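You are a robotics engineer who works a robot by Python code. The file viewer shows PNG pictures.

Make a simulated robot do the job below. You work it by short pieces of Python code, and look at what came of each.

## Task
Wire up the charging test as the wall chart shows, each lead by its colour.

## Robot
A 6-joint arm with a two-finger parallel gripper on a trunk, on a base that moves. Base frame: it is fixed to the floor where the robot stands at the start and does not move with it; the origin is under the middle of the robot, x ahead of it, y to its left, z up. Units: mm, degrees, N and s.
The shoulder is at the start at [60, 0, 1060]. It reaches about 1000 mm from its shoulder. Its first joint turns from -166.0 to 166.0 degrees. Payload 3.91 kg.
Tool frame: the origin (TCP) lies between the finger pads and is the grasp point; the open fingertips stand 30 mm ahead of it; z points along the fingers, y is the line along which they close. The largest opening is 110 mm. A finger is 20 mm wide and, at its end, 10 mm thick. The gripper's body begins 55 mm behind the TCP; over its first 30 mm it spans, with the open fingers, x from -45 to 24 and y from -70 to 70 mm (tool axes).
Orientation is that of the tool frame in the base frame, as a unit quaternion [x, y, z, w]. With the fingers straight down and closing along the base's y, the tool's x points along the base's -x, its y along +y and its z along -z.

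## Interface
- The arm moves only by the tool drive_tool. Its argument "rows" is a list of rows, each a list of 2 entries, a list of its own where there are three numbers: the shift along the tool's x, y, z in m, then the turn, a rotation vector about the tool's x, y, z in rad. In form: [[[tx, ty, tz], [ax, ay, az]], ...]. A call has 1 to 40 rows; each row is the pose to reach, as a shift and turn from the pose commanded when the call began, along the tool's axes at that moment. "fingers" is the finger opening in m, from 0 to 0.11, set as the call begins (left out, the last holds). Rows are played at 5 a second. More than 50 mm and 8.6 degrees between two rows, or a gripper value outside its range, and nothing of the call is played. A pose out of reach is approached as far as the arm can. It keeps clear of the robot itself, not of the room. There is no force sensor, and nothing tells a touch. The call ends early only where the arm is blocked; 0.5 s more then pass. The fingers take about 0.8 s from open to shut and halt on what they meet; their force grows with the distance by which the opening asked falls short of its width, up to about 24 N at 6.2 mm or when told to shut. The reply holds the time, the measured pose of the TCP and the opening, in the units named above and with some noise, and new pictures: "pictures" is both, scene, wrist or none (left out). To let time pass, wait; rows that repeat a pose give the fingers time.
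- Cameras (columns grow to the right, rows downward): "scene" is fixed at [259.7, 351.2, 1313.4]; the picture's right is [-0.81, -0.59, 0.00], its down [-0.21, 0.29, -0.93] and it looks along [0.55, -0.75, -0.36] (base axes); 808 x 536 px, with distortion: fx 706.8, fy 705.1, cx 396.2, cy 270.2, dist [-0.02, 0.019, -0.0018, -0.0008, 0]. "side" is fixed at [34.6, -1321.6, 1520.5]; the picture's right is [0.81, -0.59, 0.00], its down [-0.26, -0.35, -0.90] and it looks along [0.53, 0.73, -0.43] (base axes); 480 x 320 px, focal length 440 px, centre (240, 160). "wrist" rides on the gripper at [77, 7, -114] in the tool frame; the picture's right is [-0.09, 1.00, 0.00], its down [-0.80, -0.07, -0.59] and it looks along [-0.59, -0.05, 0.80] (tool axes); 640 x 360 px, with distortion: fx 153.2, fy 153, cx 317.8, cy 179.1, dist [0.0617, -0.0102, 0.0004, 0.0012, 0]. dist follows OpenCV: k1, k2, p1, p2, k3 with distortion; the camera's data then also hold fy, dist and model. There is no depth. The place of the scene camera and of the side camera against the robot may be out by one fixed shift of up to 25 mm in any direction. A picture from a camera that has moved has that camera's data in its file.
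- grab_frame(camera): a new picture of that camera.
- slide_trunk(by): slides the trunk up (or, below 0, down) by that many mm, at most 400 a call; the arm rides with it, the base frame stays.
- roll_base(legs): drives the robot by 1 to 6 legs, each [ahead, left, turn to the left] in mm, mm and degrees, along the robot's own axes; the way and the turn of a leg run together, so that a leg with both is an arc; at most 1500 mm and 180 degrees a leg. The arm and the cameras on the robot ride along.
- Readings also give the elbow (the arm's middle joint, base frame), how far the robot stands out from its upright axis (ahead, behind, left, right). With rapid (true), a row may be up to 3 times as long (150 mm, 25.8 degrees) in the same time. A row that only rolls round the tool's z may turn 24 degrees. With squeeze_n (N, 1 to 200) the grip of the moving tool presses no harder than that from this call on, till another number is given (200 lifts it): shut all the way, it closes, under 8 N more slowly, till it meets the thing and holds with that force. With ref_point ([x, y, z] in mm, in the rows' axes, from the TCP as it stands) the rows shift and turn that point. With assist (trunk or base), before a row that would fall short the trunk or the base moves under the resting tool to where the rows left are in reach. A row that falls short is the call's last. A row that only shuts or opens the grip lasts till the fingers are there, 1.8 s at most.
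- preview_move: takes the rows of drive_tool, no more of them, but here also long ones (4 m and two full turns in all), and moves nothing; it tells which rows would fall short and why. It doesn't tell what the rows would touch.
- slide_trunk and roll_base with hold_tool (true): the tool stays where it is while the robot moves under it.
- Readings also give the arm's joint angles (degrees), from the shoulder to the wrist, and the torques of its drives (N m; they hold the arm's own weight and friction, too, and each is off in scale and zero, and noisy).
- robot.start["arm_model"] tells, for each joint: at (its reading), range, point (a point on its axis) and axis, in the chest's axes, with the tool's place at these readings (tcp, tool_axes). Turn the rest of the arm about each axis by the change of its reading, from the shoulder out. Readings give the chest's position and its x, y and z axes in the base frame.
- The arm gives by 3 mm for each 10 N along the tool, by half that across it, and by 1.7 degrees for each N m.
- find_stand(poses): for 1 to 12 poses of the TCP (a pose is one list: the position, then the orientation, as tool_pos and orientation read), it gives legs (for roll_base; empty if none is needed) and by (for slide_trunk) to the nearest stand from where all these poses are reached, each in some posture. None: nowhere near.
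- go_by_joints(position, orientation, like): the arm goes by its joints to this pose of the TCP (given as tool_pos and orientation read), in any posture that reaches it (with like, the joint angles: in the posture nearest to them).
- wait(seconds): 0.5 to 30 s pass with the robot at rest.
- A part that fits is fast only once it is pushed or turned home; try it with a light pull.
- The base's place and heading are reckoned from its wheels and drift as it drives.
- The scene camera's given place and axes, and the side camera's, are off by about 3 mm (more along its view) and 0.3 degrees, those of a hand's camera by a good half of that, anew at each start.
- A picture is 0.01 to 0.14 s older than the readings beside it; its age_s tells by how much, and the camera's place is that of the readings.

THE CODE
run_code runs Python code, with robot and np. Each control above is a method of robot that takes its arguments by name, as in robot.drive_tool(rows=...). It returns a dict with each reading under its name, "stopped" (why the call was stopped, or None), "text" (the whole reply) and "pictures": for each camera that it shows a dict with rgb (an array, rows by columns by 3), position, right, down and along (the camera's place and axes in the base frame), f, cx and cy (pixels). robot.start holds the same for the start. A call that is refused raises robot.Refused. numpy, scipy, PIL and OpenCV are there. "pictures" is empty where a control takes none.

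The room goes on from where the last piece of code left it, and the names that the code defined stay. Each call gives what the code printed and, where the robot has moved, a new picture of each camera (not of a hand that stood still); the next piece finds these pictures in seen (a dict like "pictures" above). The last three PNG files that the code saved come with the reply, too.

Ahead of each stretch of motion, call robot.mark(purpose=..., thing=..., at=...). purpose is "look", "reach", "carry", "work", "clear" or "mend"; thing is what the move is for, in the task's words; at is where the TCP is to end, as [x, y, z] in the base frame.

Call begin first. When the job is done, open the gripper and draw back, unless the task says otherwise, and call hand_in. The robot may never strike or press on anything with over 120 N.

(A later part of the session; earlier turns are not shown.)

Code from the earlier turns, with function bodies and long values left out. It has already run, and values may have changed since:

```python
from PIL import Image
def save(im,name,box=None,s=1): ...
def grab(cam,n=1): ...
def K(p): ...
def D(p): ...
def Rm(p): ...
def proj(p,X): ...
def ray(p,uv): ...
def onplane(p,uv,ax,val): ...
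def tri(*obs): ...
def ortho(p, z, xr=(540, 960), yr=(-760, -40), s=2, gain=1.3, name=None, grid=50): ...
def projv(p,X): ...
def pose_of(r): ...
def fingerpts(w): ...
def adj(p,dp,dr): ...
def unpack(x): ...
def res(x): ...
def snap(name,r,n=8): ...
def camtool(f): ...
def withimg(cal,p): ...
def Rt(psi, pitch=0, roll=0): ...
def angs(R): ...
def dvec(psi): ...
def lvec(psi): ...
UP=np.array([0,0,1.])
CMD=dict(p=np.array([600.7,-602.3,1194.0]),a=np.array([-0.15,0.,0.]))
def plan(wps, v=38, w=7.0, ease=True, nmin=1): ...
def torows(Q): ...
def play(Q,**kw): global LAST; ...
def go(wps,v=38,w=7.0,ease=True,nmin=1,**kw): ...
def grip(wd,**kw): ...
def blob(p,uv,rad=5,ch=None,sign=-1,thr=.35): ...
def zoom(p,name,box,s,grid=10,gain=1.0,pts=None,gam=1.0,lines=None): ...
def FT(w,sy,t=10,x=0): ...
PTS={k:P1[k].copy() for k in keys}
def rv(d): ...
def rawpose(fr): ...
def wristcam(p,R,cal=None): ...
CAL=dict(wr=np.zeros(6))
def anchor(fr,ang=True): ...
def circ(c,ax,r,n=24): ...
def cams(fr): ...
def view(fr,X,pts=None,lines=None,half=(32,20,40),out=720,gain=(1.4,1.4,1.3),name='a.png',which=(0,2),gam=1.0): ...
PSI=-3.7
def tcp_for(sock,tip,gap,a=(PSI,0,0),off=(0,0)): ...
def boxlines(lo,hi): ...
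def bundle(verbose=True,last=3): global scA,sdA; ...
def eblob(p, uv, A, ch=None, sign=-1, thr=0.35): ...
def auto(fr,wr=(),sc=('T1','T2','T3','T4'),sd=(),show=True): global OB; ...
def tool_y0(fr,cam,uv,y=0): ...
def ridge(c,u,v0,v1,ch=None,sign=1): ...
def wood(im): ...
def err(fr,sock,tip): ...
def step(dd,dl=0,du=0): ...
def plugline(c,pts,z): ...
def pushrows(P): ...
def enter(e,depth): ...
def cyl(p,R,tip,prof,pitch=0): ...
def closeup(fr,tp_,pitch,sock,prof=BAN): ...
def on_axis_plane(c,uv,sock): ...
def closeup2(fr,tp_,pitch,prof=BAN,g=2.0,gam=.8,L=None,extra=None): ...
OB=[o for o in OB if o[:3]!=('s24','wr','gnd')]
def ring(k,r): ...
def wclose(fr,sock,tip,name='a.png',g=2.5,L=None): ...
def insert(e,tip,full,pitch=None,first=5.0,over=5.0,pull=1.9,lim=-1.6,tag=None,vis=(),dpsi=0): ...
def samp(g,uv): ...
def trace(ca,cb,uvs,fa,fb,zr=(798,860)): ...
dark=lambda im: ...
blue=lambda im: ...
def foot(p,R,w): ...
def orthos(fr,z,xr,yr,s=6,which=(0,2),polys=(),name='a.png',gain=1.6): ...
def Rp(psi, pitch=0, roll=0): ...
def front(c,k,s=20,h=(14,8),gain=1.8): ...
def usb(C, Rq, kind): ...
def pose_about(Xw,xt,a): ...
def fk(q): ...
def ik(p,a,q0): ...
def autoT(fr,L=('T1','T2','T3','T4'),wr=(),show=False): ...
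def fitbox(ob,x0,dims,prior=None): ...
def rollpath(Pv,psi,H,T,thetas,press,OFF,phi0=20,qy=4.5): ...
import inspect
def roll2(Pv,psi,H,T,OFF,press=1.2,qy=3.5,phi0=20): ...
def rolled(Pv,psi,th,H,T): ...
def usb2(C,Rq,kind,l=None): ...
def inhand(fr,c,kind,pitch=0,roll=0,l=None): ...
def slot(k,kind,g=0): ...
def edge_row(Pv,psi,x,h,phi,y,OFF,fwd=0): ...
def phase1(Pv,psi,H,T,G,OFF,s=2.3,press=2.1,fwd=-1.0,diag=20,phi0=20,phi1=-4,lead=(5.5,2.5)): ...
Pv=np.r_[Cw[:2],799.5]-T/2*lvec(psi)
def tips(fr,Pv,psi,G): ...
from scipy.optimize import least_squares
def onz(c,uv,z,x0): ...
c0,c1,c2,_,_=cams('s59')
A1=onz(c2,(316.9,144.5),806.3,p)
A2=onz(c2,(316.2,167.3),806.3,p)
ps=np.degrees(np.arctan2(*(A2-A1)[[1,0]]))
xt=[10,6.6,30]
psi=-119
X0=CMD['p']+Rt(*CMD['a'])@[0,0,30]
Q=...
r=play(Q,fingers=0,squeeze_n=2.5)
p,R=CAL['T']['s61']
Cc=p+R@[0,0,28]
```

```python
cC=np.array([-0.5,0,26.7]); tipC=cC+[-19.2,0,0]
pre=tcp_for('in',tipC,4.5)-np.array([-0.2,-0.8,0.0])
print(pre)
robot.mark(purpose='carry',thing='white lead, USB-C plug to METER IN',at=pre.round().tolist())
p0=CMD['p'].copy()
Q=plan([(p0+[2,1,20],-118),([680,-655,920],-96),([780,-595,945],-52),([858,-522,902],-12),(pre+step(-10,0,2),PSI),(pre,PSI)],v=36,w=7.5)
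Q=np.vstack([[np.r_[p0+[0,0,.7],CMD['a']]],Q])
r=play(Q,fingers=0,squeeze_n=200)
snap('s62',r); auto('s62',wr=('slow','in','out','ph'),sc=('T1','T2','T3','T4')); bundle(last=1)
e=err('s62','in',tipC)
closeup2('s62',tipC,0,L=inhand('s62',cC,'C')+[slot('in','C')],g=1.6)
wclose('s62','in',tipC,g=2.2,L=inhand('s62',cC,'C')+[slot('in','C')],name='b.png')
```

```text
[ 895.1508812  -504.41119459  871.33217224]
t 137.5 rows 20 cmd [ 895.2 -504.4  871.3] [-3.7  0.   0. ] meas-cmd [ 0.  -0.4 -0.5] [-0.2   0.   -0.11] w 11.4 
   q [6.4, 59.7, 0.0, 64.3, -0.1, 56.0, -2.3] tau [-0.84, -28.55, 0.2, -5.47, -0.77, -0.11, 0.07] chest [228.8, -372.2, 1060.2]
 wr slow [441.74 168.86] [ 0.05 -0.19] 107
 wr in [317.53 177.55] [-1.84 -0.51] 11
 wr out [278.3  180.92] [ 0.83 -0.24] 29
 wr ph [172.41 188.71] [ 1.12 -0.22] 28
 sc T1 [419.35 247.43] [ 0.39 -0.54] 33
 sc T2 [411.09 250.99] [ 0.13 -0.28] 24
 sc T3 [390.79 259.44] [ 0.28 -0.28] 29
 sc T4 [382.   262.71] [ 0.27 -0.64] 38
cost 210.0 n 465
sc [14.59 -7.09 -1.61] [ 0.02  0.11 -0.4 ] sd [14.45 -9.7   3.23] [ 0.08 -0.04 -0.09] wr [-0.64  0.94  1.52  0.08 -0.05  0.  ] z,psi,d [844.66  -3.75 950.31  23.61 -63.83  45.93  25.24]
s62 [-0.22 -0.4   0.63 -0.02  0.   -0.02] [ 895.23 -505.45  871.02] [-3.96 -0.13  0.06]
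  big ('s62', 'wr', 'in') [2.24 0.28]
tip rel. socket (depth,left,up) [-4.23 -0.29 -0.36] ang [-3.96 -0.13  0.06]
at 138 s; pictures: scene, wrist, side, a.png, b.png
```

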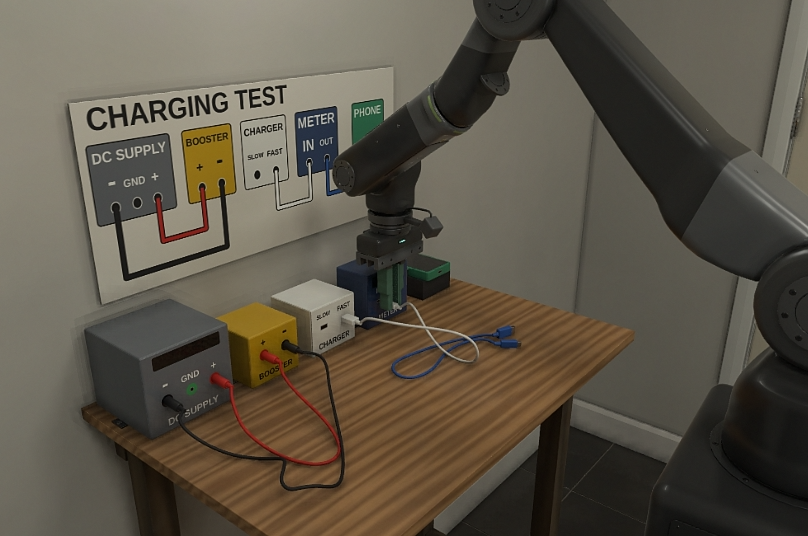

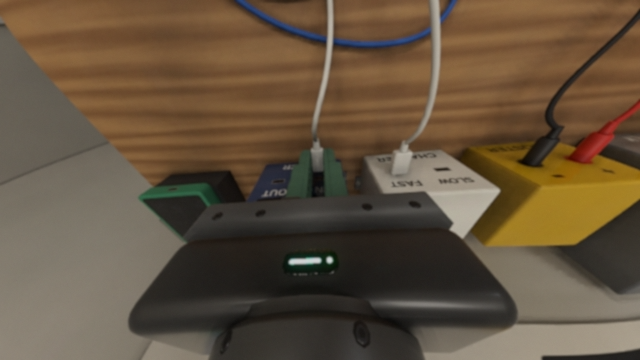

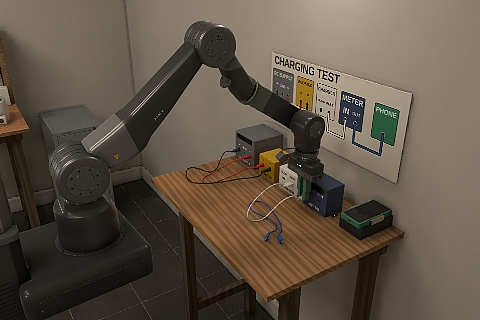

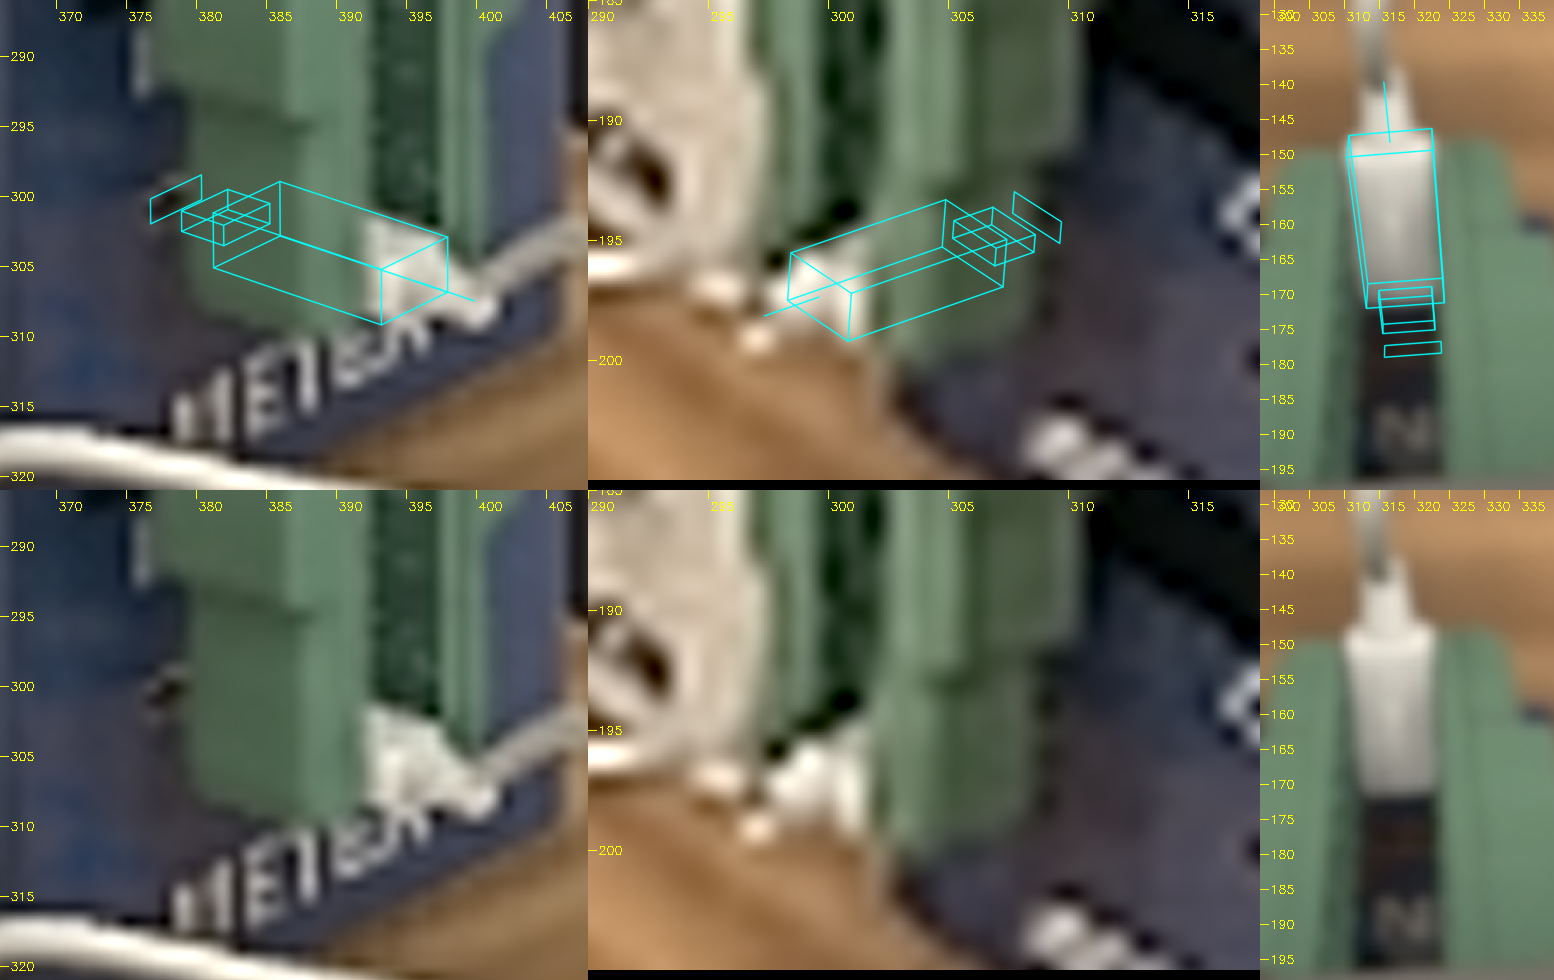

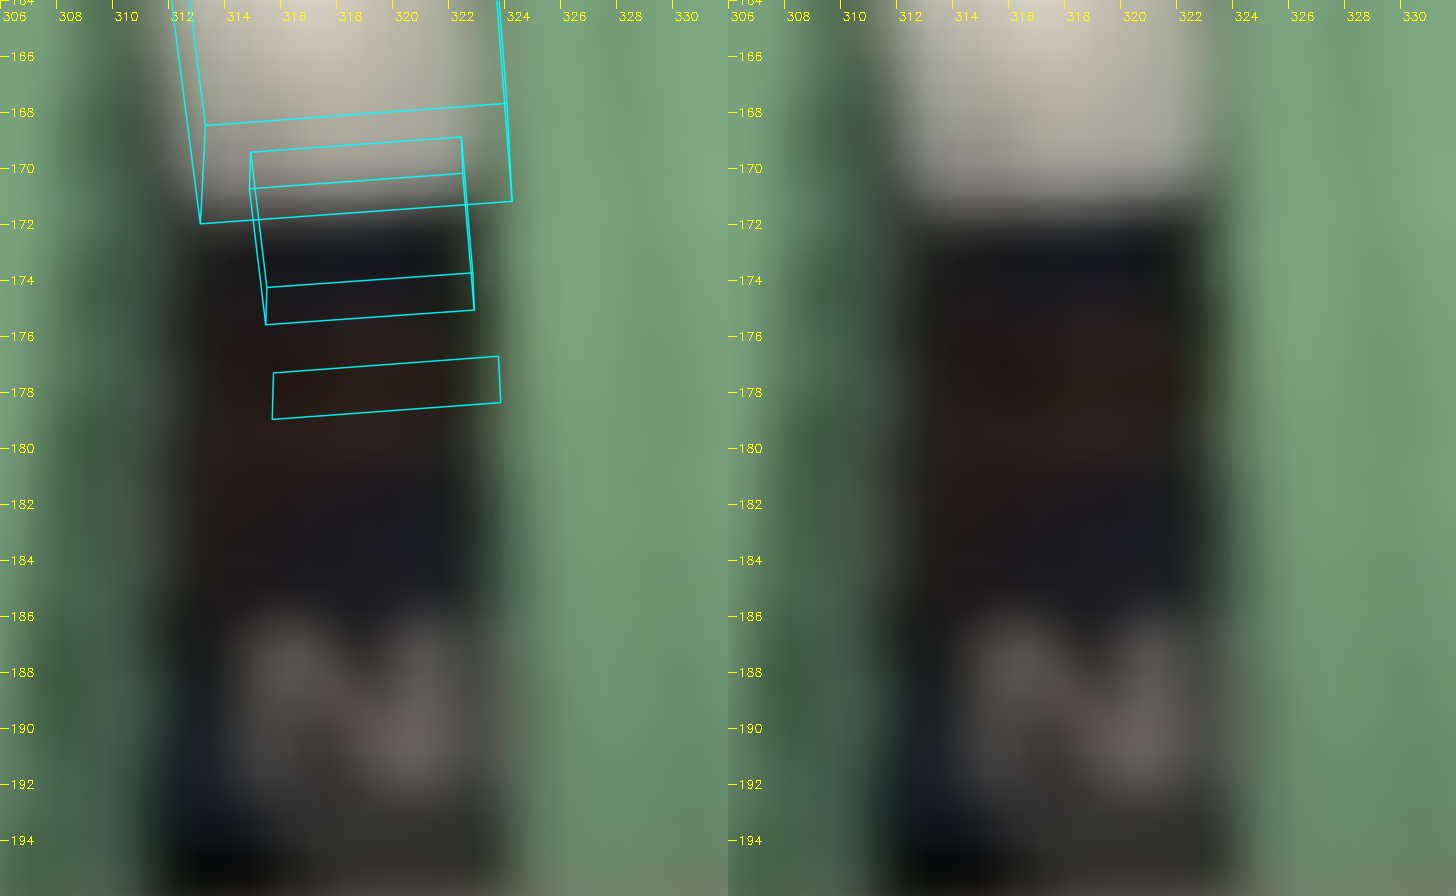

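```python
OB=[o for o in OB if o[:3]!=('s62','wr','in')]; bundle(last=1)
e=err('s62','in',tipC)
robot.mark(purpose='work',thing='white lead, USB-C plug into METER IN',at=tcp_for('in',tipC,-6.5).round().tolist())
P,ok=insert(e-np.array([0,0.4,-0.1]),tipC,6.5,first=4.0,over=5.0,lim=-2.0)
snap('s63',LAST); auto('s63',wr=('slow','out','ph'),sc=('T1','T2','T3','T4'),show=False); bundle(last=1)
e=err('s63','in',tipC)
closeup2('s63',tipC,0,L=inhand('s63',cC,'C')+[slot('in','C')],g=1.6)
```

```text
cost 202.7 n 464
sc [14.56 -7.1  -1.57] [ 0.03  0.11 -0.4 ] sd [14.5  -9.66  3.22] [ 0.08 -0.04 -0.09] wr [-0.64  0.92  1.51  0.07 -0.05 -0.  ] z,psi,d [844.67  -3.75 950.3   23.61 -63.84  45.94  25.24]
s62 [-0.21 -0.48  0.6  -0.01  0.01 -0.02] [ 895.25 -505.52  870.98] [-3.96 -0.14  0.07]
tip rel. socket (depth,left,up) [-4.21 -0.47 -0.42] ang [-3.96 -0.14  0.07]
t 138.9 rows 4 cmd [ 903.4 -504.1  871.6] [-3.7  0.   0. ] meas-cmd [-3.2 -1.3 -0.9] [ 0.03 -0.34 -0.24] w 11.4 
   q [6.3, 60.5, 0.0, 62.5, -0.2, 57.3, -2.4] tau [-2.44, -30.07, 0.03, -8.89, -0.87, -1.63, 0.0] chest [228.3, -372.2, 1060.5]
t 139.6 rows 3 cmd [ 910.9 -504.6  871.6] [-3.7  0.   0. ] meas-cmd [-5.2 -0.6 -0.3] [ 0.03 -0.68 -0.14] w 11.4 
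   q [6.2, 61.3, 0.0, 60.9, -0.2, 58.6, -2.4] tau [-3.62, -30.06, 0.18, -11.43, -0.69, -3.01, 0.0] chest [228.3, -371.7, 1060.1]
cost 205.6 n 471
sc [14.56 -7.13 -1.55] [ 0.03  0.11 -0.4 ] sd [14.52 -9.64  3.21] [ 0.08 -0.04 -0.09] wr [-0.63  0.92  1.51  0.07 -0.05  0.  ] z,psi,d [844.66  -3.76 950.31  23.63 -63.84  45.93  25.23]
s63 [ 0.01 -0.24  0.53  0.04 -0.04 -0.02] [ 906.41 -505.44  871.44] [-3.56 -0.75 -0.  ]
tip rel. socket (depth,left,up) [ 6.65  0.42 -0.15] ang [-3.56 -0.75 -0.  ]
at 140 s; pictures: scene, wrist, side, a.png
```

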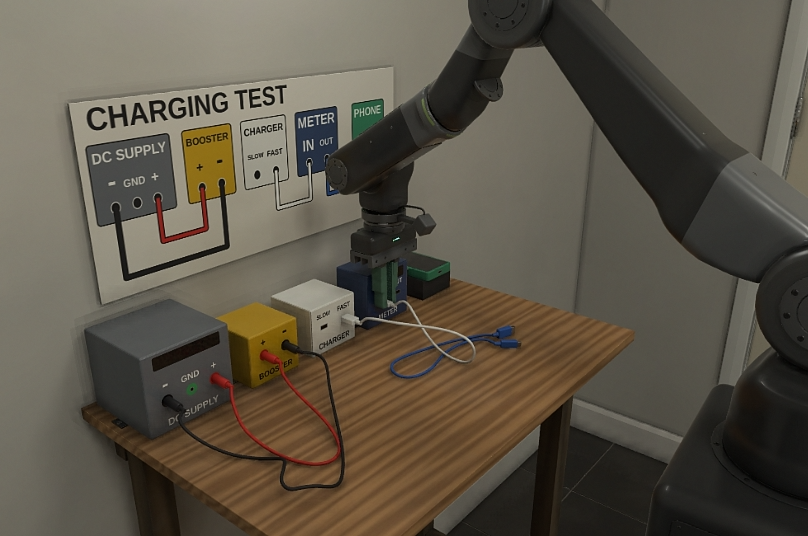

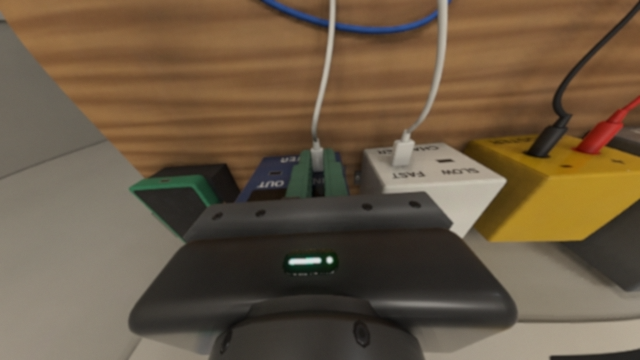

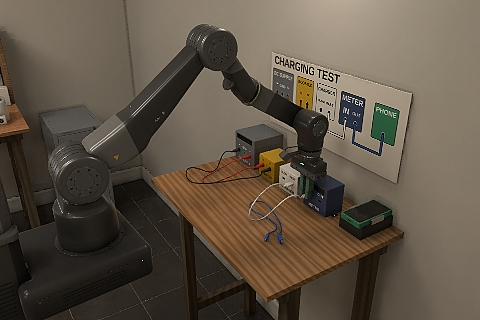

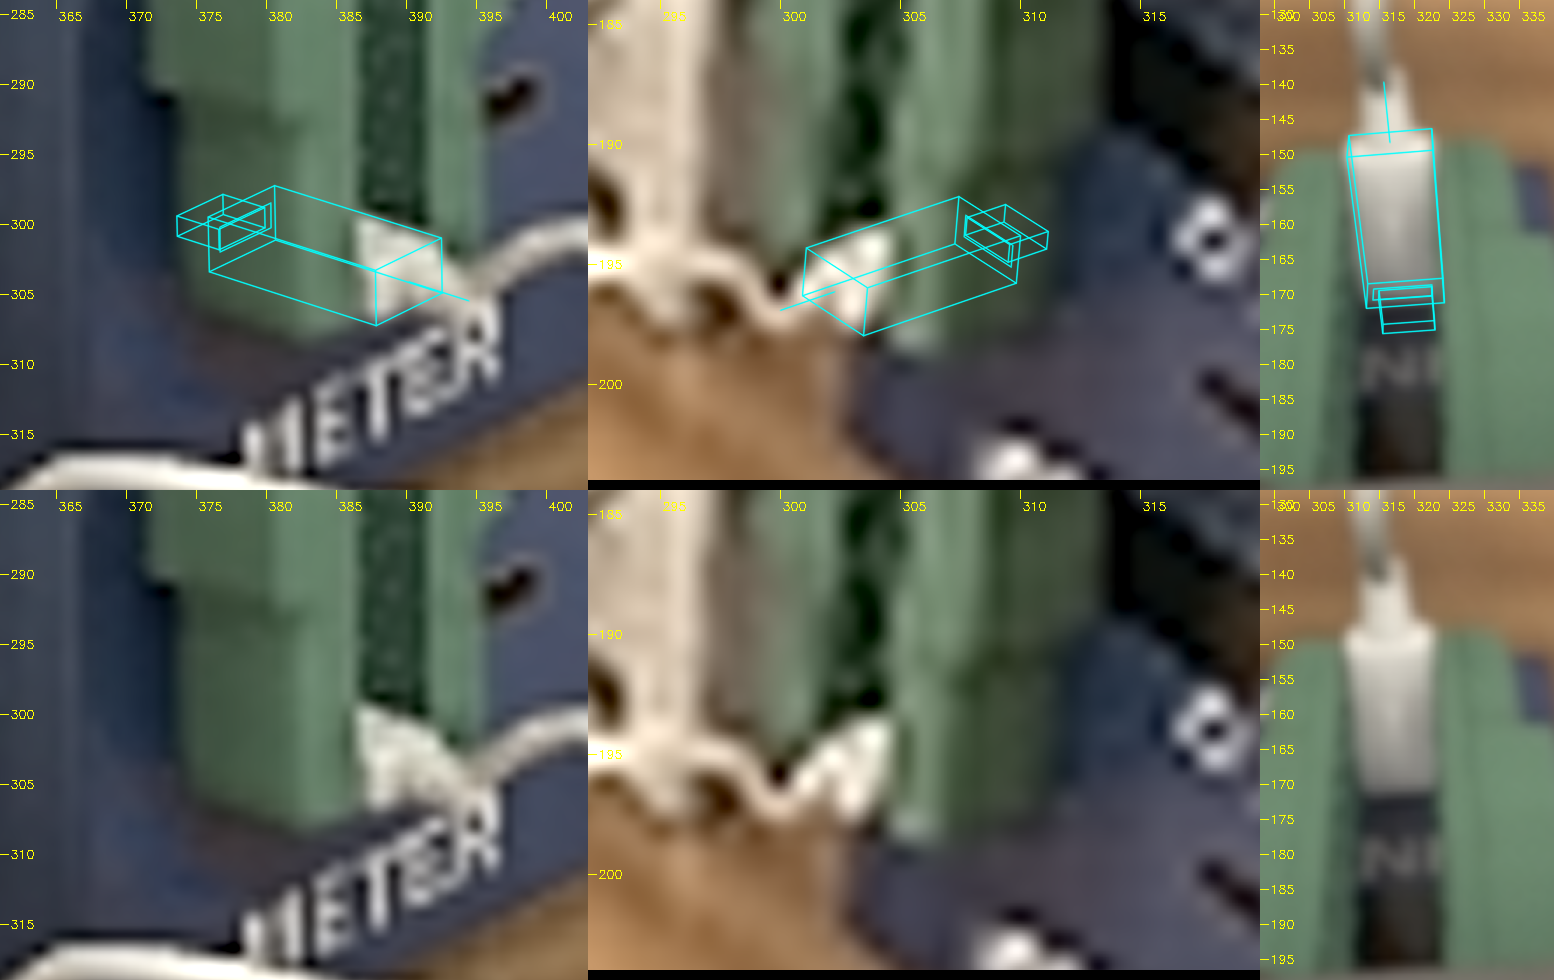

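```python
robot.mark(purpose='work',thing='white lead, USB-C plug (light pull)',at=P(5.2)[:3].round().tolist())
r=play([P(8),P(5.1)])
snap('s64',LAST); auto('s64',wr=('slow','out','ph'),sc=('T1','T2','T3','T4'),show=False); bundle(last=1)
e=err('s64','in',tipC)
C=cams('s64'); 
a=ortho(C[0],803,xr=(620,930),yr=(-680,-330),s=2.5); b=ortho(C[1],803,xr=(620,930),yr=(-680,-330),s=2.5)
Image.fromarray(np.hstack([a,b])).save('c.png')
BA=np.array([735,-593,807.5]); BC=np.array([707,-560,805.7])
view('s64',(BA+BC)/2,lines=usb2(BA,Rp(-110,0,90),'A')+usb2(BC,Rp(-135,0,90),'C'),half=(24,16,24),out=720,which=(0,1),name='a.png',gain=(1.8,1.8,1.3))
view('s64',(BA+BC)/2,half=(24,16,24),out=720,which=(0,1),name='b.png',gain=(1.8,1.8,1.3))
```

```text
t 140.2 rows 2 cmd [ 904.5 -504.1  871.6] [-3.7  0.   0. ] meas-cmd [ 0.8 -1.1 -0.6] [ 0.03  0.12 -0.23] w 11.4 
   q [6.2, 60.7, 0.0, 62.1, -0.3, 57.0, -2.4] tau [-1.99, -28.43, 0.26, -5.11, -0.42, 0.48, 0.02] chest [229.9, -373.4, 1059.5]
cost 208.3 n 478
sc [14.61 -7.16 -1.49] [ 0.03  0.11 -0.4 ] sd [14.55 -9.74  3.22] [ 0.08 -0.03 -0.08] wr [-0.63  0.92  1.51  0.06 -0.05  0.  ] z,psi,d [844.65  -3.75 950.28  23.63 -63.84  45.93  25.23]
s64 [ 0.04 -0.17  0.28  0.02  0.05  0.  ] [ 906.06 -505.33  871.41] [-3.58  0.1  -0.1 ]
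tip rel. socket (depth,left,up) [6.69 0.44 0.12] ang [-3.58  0.1  -0.1 ]
  cam 0 box (480, 312, 528, 360) s 15 xoff 0
  cam 1 box (257, 221, 289, 253) s 22 xoff 720
  cam 0 box (480, 312, 528, 360) s 15 xoff 0
  cam 1 box (257, 221, 289, 253) s 22 xoff 720
at 140 s; pictures: scene, wrist, side, c.png, a.png, b.png
```

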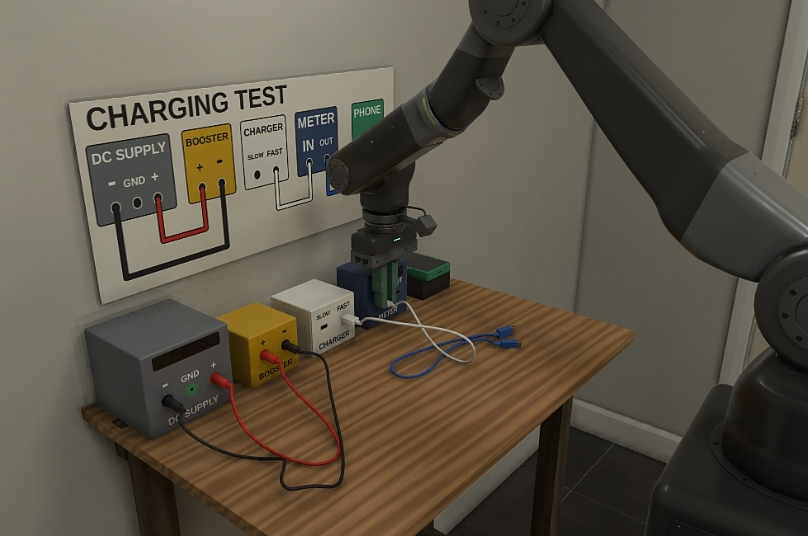

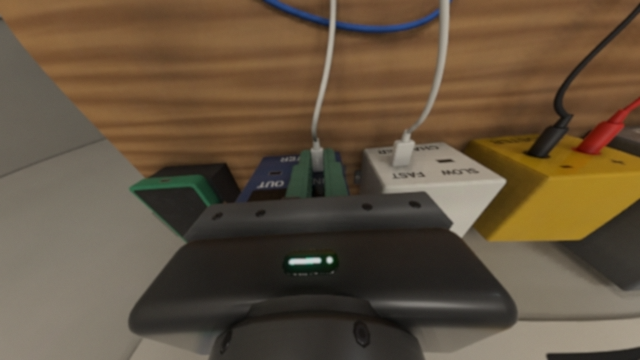

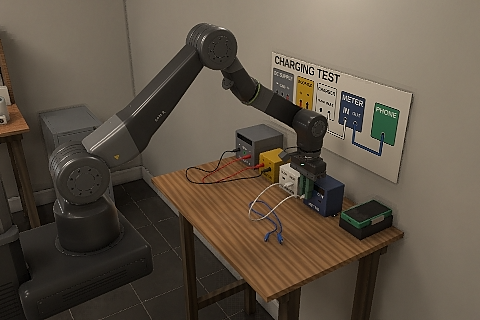

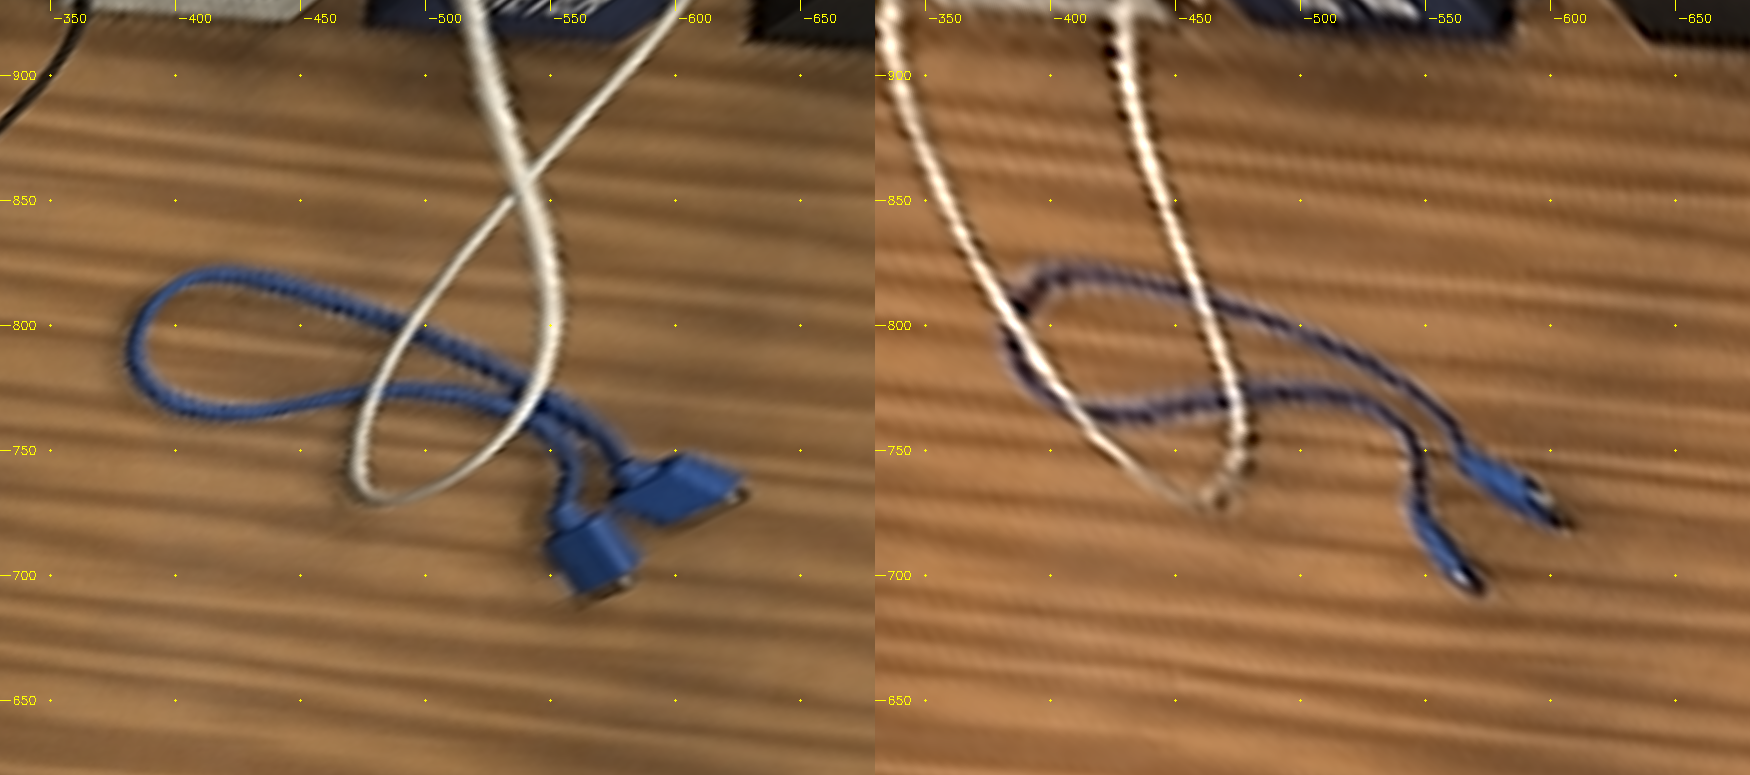

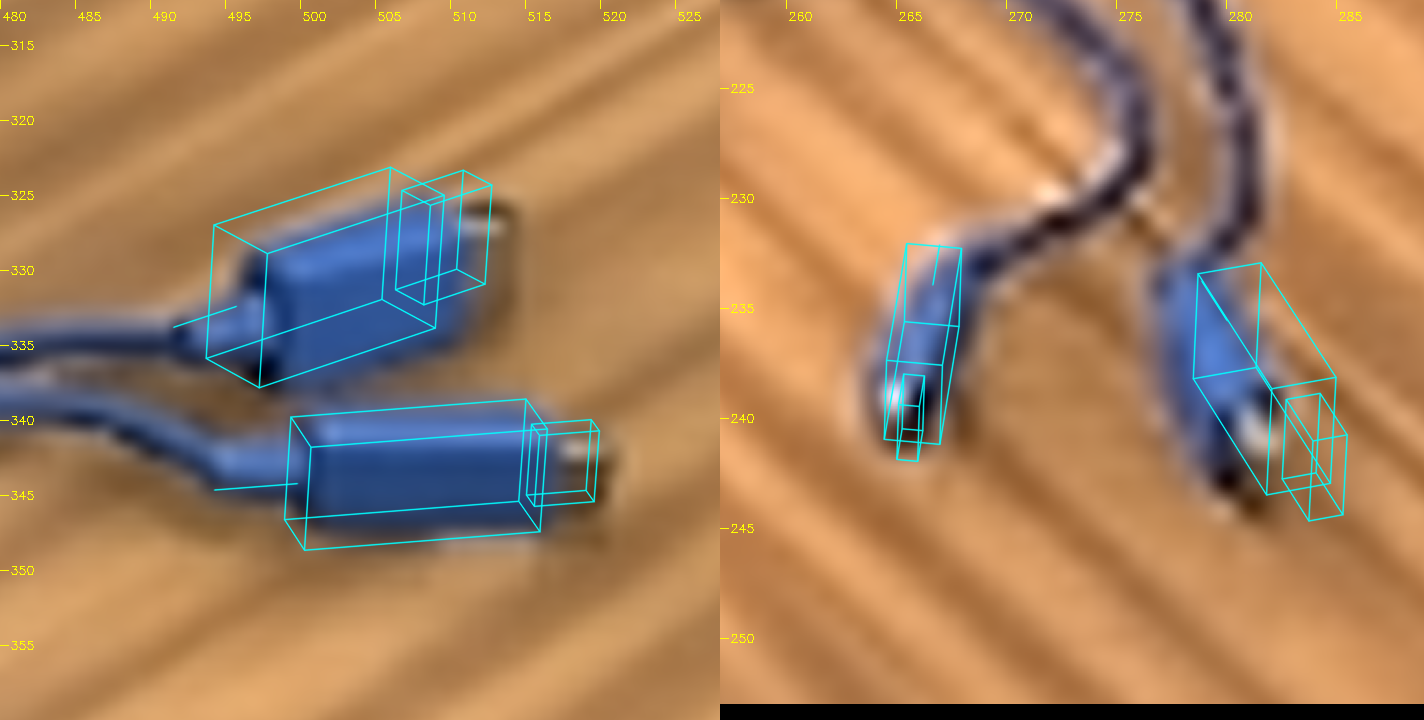

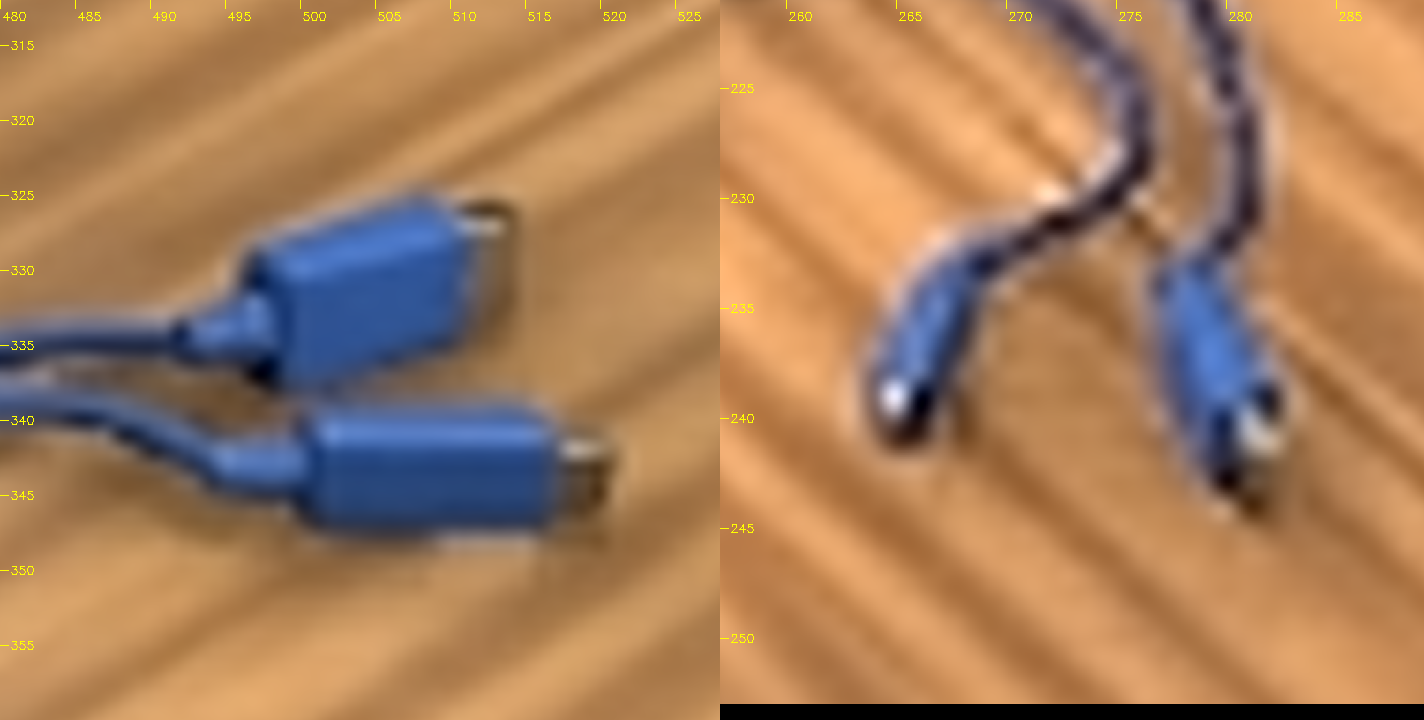

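```python
BA=np.array([731,-591.2,807.5]); BC=np.array([706.6,-561.2,805.7])
view('s64',(BA+BC)/2,lines=usb2(BA,Rp(-114.5,0,90),'A',l=8)+usb2(BC,Rp(-141,0,90),'C'),half=(20,14,24),out=720,which=(0,1),name='a.png',gain=(1.8,1.8,1.3))
```

```text
cam 0 box (485, 317, 525, 357) s 18 xoff 0
  cam 1 box (259, 223, 287, 251) s 25 xoff 720
at 140 s; pictures: a.png
```

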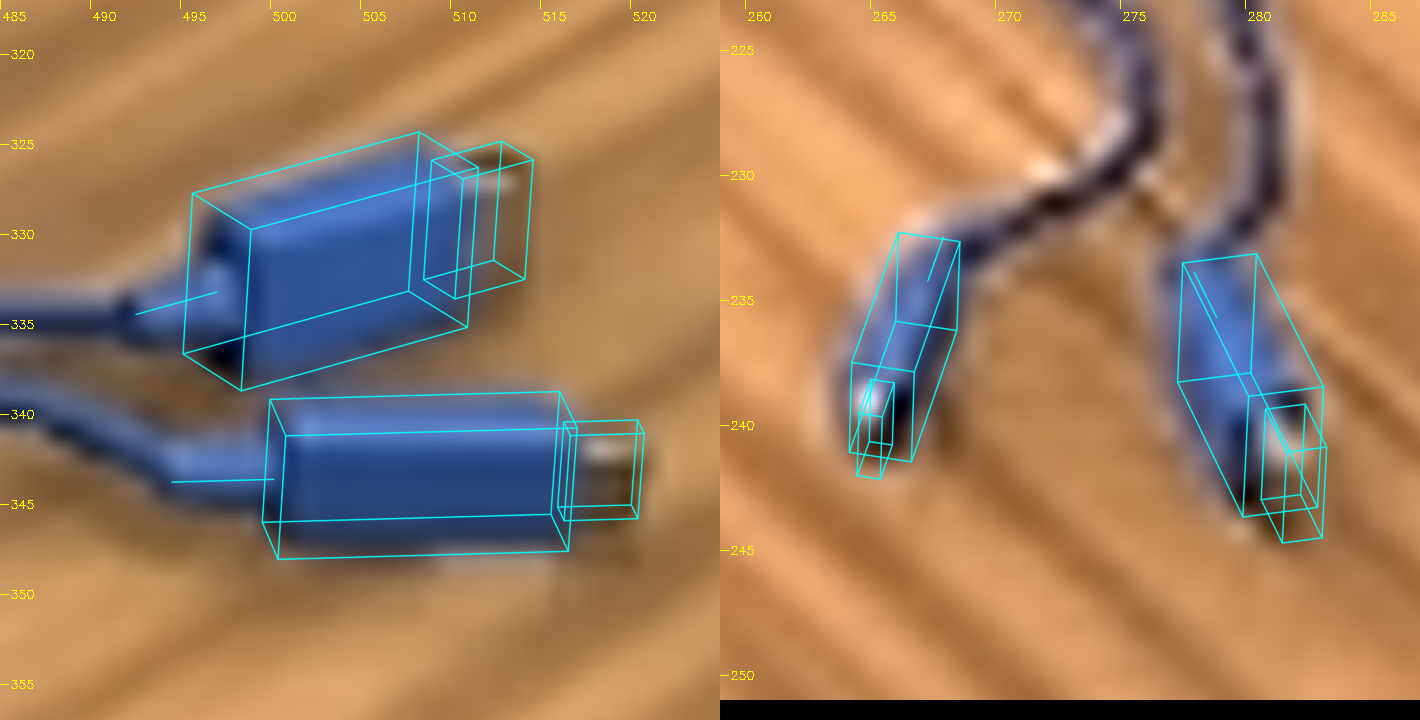

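```python
psi=-115; BA=np.array([730.4,-591.0,807.5]); H,T=16.3,8.7; G=17.3
Pv=np.r_[BA[:2],799.5]-4.25*lvec(psi); OFF=np.array([-0.2,-1.6,0.0])
q=edge_row(Pv,psi,-3.5,H+8,20,-G/2-10,OFF,fwd=-1.5)
print(q)
p0=P(6.3)[:3]
robot.mark(purpose='clear',thing='white lead, USB-C plug',at=(p0+[-2,0,22]).round().tolist())
r=play([P(6.3),P(6.3)],fingers=G/1000)
robot.mark(purpose='reach',thing='blue lead, USB-A plug',at=q[:3].round().tolist())
Q=plan([(p0+[-2,0,20],PSI),([878,-525,912],-16),([800,-580,905],(-66,0,9)),(q[:3]+[6,0,18],(-110,0,19)),(q[:3],q[3:])],v=38,w=7.8)
r=play(Q)
snap('s65',r); auto('s65',sc=('T1','T2','T3','T4'),show=False); bundle(last=1)
view('s65',BA,lines=usb2(BA,Rp(psi,0,90),'A',l=8)+usb2(BC,Rp(-143,0,90),'C'),half=(22,10,30),out=720,which=(0,2),name='a.png',gain=(1.8,1.8,1.6))
view('s65',PTS['in']-10*dvec(PSI),half=(18,14,24),out=720,which=(0,1),name='b.png')
tips('s65',Pv,psi,G); print(CAL['T']['s65'][0]-CMD['p'])
```

```text
[ 737.13821727 -590.79375391  858.3694543  -115.            0.           20.        ]
t 141.2 rows 2 cmd [ 905.7 -504.2  871.6] [-3.7  0.   0. ] meas-cmd [-0.1 -0.3  0.1] [ 0.03  0.12 -0.23] w 17.2 
   q [6.2, 60.7, 0.0, 62.1, -0.2, 57.0, -2.4] tau [-0.63, -28.84, -0.34, -6.0, -0.73, 0.01, 0.03] chest [229.8, -373.2, 1059.6]
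t 145.3 rows 18 cmd [ 737.1 -590.8  858.4] [-115.    0.   20.] meas-cmd [ 0.8 -2.  -1.1] [-0.06  0.12 -0.28] w 17.2 
   q [17.9, 47.9, 0.0, 104.5, -17.7, 8.3, 114.3] tau [-0.62, -21.79, 0.01, -3.05, -0.29, -0.35, -0.03] chest [229.2, -373.9, 1060.9]
cost 211.8 n 482
sc [14.59 -7.15 -1.59] [ 0.03  0.11 -0.4 ] sd [14.5  -9.75  3.14] [ 0.08 -0.04 -0.08] wr [-0.62  0.91  1.52  0.06 -0.05  0.  ] z,psi,d [844.65  -3.75 950.28  23.64 -63.84  45.93  25.24]
s65 [ 0.08 -0.16  0.26  0.02  0.05  0.01] [ 737.68 -593.33  858.11] [-115.01    0.06   19.89]
  big ('s65', 'sc', 'T4') [-0.08 -0.5 ]
  cam 0 box (481, 309, 525, 353) s 16 xoff 0
  cam 2 box (266, 123, 326, 183) s 12 xoff 704
  cam 0 box (365, 283, 401, 319) s 20 xoff 0
  cam 1 box (292, 180, 320, 208) s 25 xoff 720
tips (x right of pivot,h) Lout,Lin,Rin,Rout [[-39.6, 36.7], [-30.2, 33.3], [-13.9, 27.5], [-4.5, 24.1]]
[ 0.54339348 -2.53301735 -0.25643455]
at 145 s; pictures: scene, wrist, side, a.png, b.png
```

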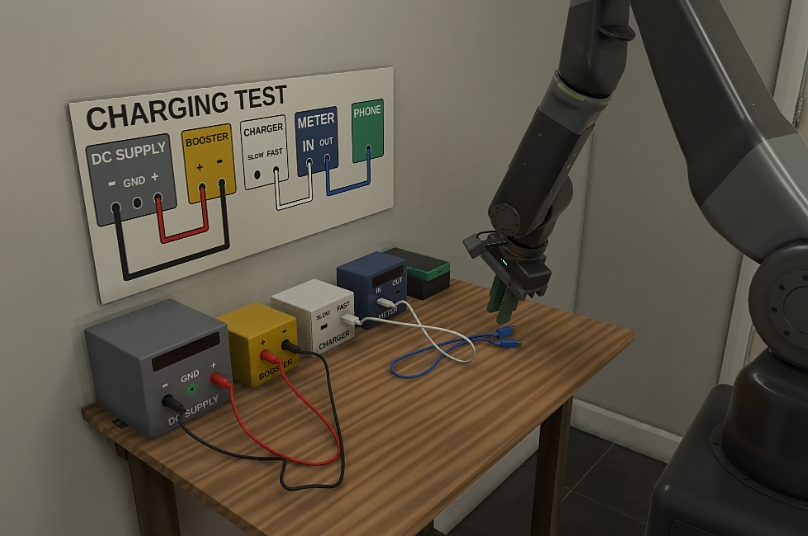

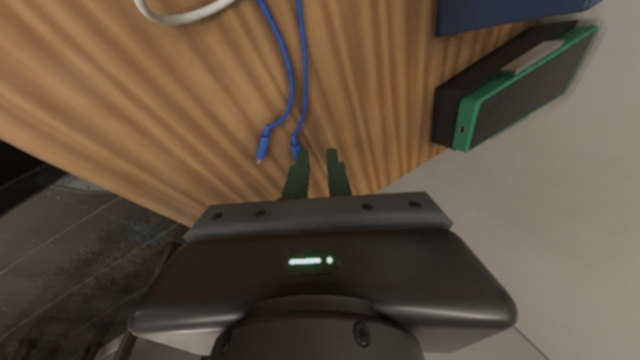

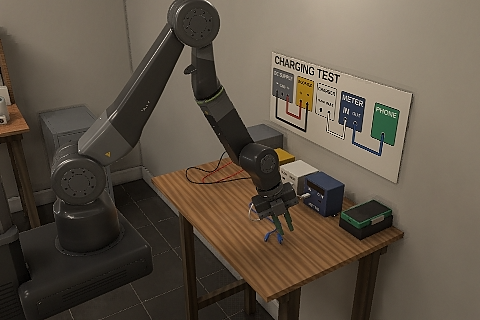

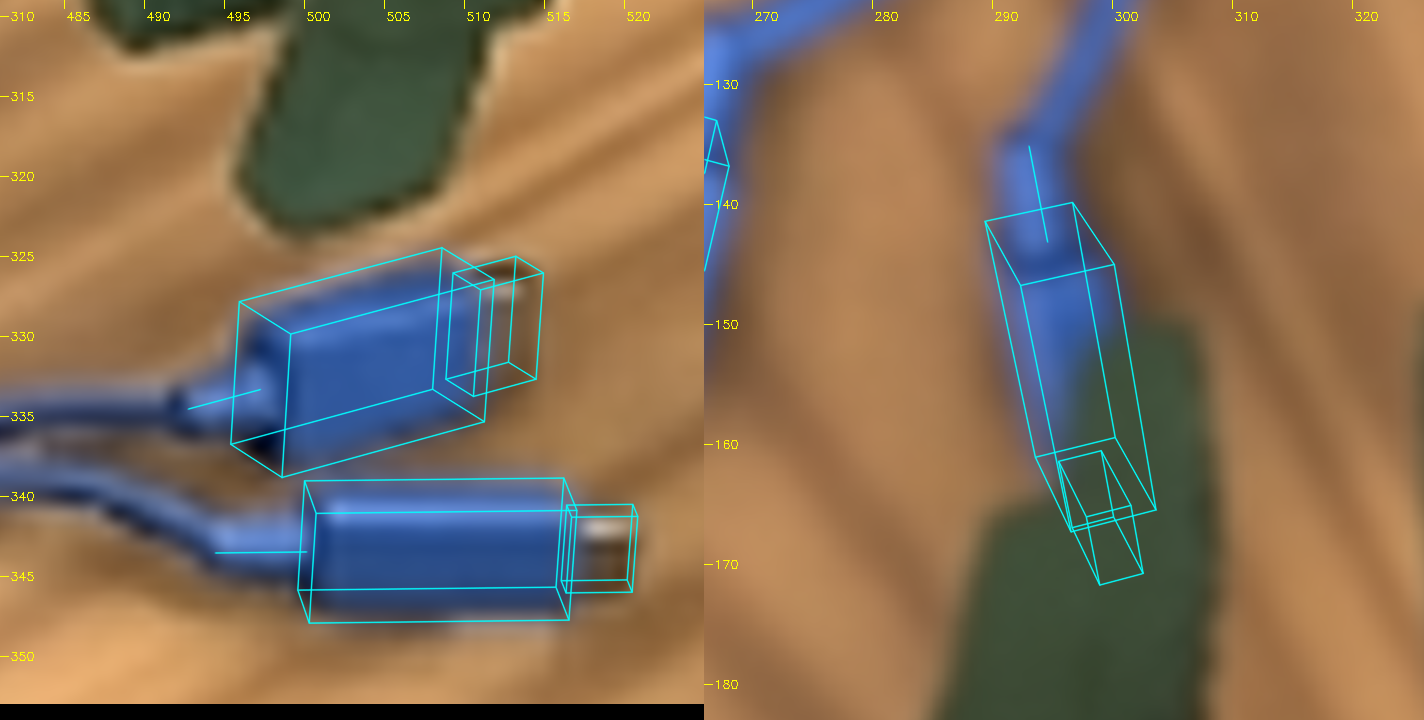

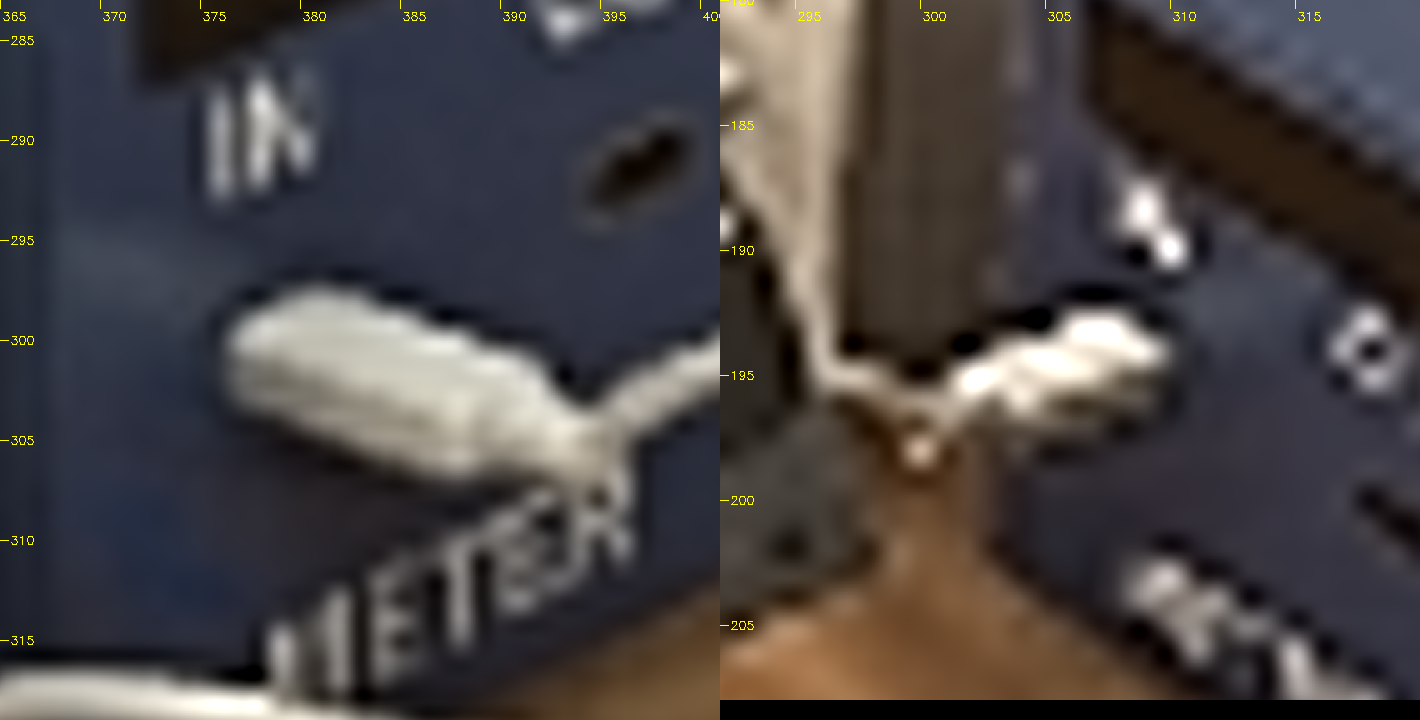

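```python
BA=np.array([730.4,-591.0,807.5])+0.3*lvec(psi)-0.5*dvec(psi); Pv=np.r_[BA[:2],799.5]-4.25*lvec(psi)
OFF=np.array([0.1,-2.0,0.0])
Q,yc=phase1(Pv,psi,H,T,G,OFF,s=3.5,press=2.0,fwd=-2.0,diag=20,lead=(3.5,))
print(Q.round(1))
robot.mark(purpose='work',thing='blue lead, USB-A plug (roll it flat)',at=Q[-1][:3].round().tolist())
r=play(Q)
snap('s66',r); auto('s66',sc=('T1','T2','T3','T4'),show=False); bundle(last=1)
tips('s66',Pv,psi,G); print(CAL['T']['s66'][0]-CMD['p'])
Cc,Rq=rolled(Pv,psi,48,16,8.5)
view('s66',Cc,lines=usb2(Cc,Rq,'A',l=8),half=(20,12,26),out=720,which=(0,2),name='a.png',gain=(1.8,1.8,1.8))
view('s66',Cc,half=(20,12,26),out=720,which=(0,2),name='b.png',gain=(1.8,1.8,1.8))
```

```text
[[ 737.5 -589.6  853.9 -115.     0.    20. ]
 [ 737.5 -589.6  850.4 -115.     0.    20. ]
 [ 737.5 -589.6  848.6 -115.     0.    20. ]
 [ 734.9 -588.4  848.7 -115.     0.    20. ]
 [ 732.3 -587.2  848.6 -115.     0.    20. ]
 [ 733.5 -587.8  848.2 -115.     0.    13. ]
 [ 734.9 -588.4  846.9 -115.     0.     4.5]
 [ 736.1 -588.9  845.  -115.     0.    -4. ]]
t 147.4 rows 8 cmd [ 736.1 -588.9  845. ] [-115.    0.   -4.] meas-cmd [ 0.8 -0.6  1. ] [-0.15  0.25 -0.09] w 17.2 
   q [18.5, 53.0, 0.0, 86.7, 0.4, 44.2, 96.4] tau [-0.66, -24.38, -0.18, -3.44, -0.56, -0.06, 0.03] chest [229.7, -374.1, 1060.8]
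cost 214.0 n 486
sc [14.51 -7.19 -1.57] [ 0.03  0.11 -0.4 ] sd [14.48 -9.76  3.14] [ 0.08 -0.04 -0.08] wr [-0.6   0.91  1.51  0.06 -0.05 -0.  ] z,psi,d [844.66  -3.75 950.25  23.66 -63.85  45.93  25.23]
s66 [ 0.37  0.19 -0.04 -0.01  0.   -0.02] [ 736.42 -590.49  845.28] [-115.06    0.12   -3.93]
tips (x right of pivot,h) Lout,Lin,Rin,Rout [[-25.7, 14.6], [-15.8, 15.3], [1.5, 16.4], [11.5, 17.1]]
[ 0.3165688  -1.53641987  0.31686538]
  cam 0 box (486, 313, 526, 353) s 18 xoff 0
  cam 2 box (283, 130, 335, 182) s 13 xoff 720
  cam 0 box (486, 313, 526, 353) s 18 xoff 0
  cam 2 box (283, 130, 335, 182) s 13 xoff 720
at 147 s; pictures: scene, wrist, side, a.png, b.png
```

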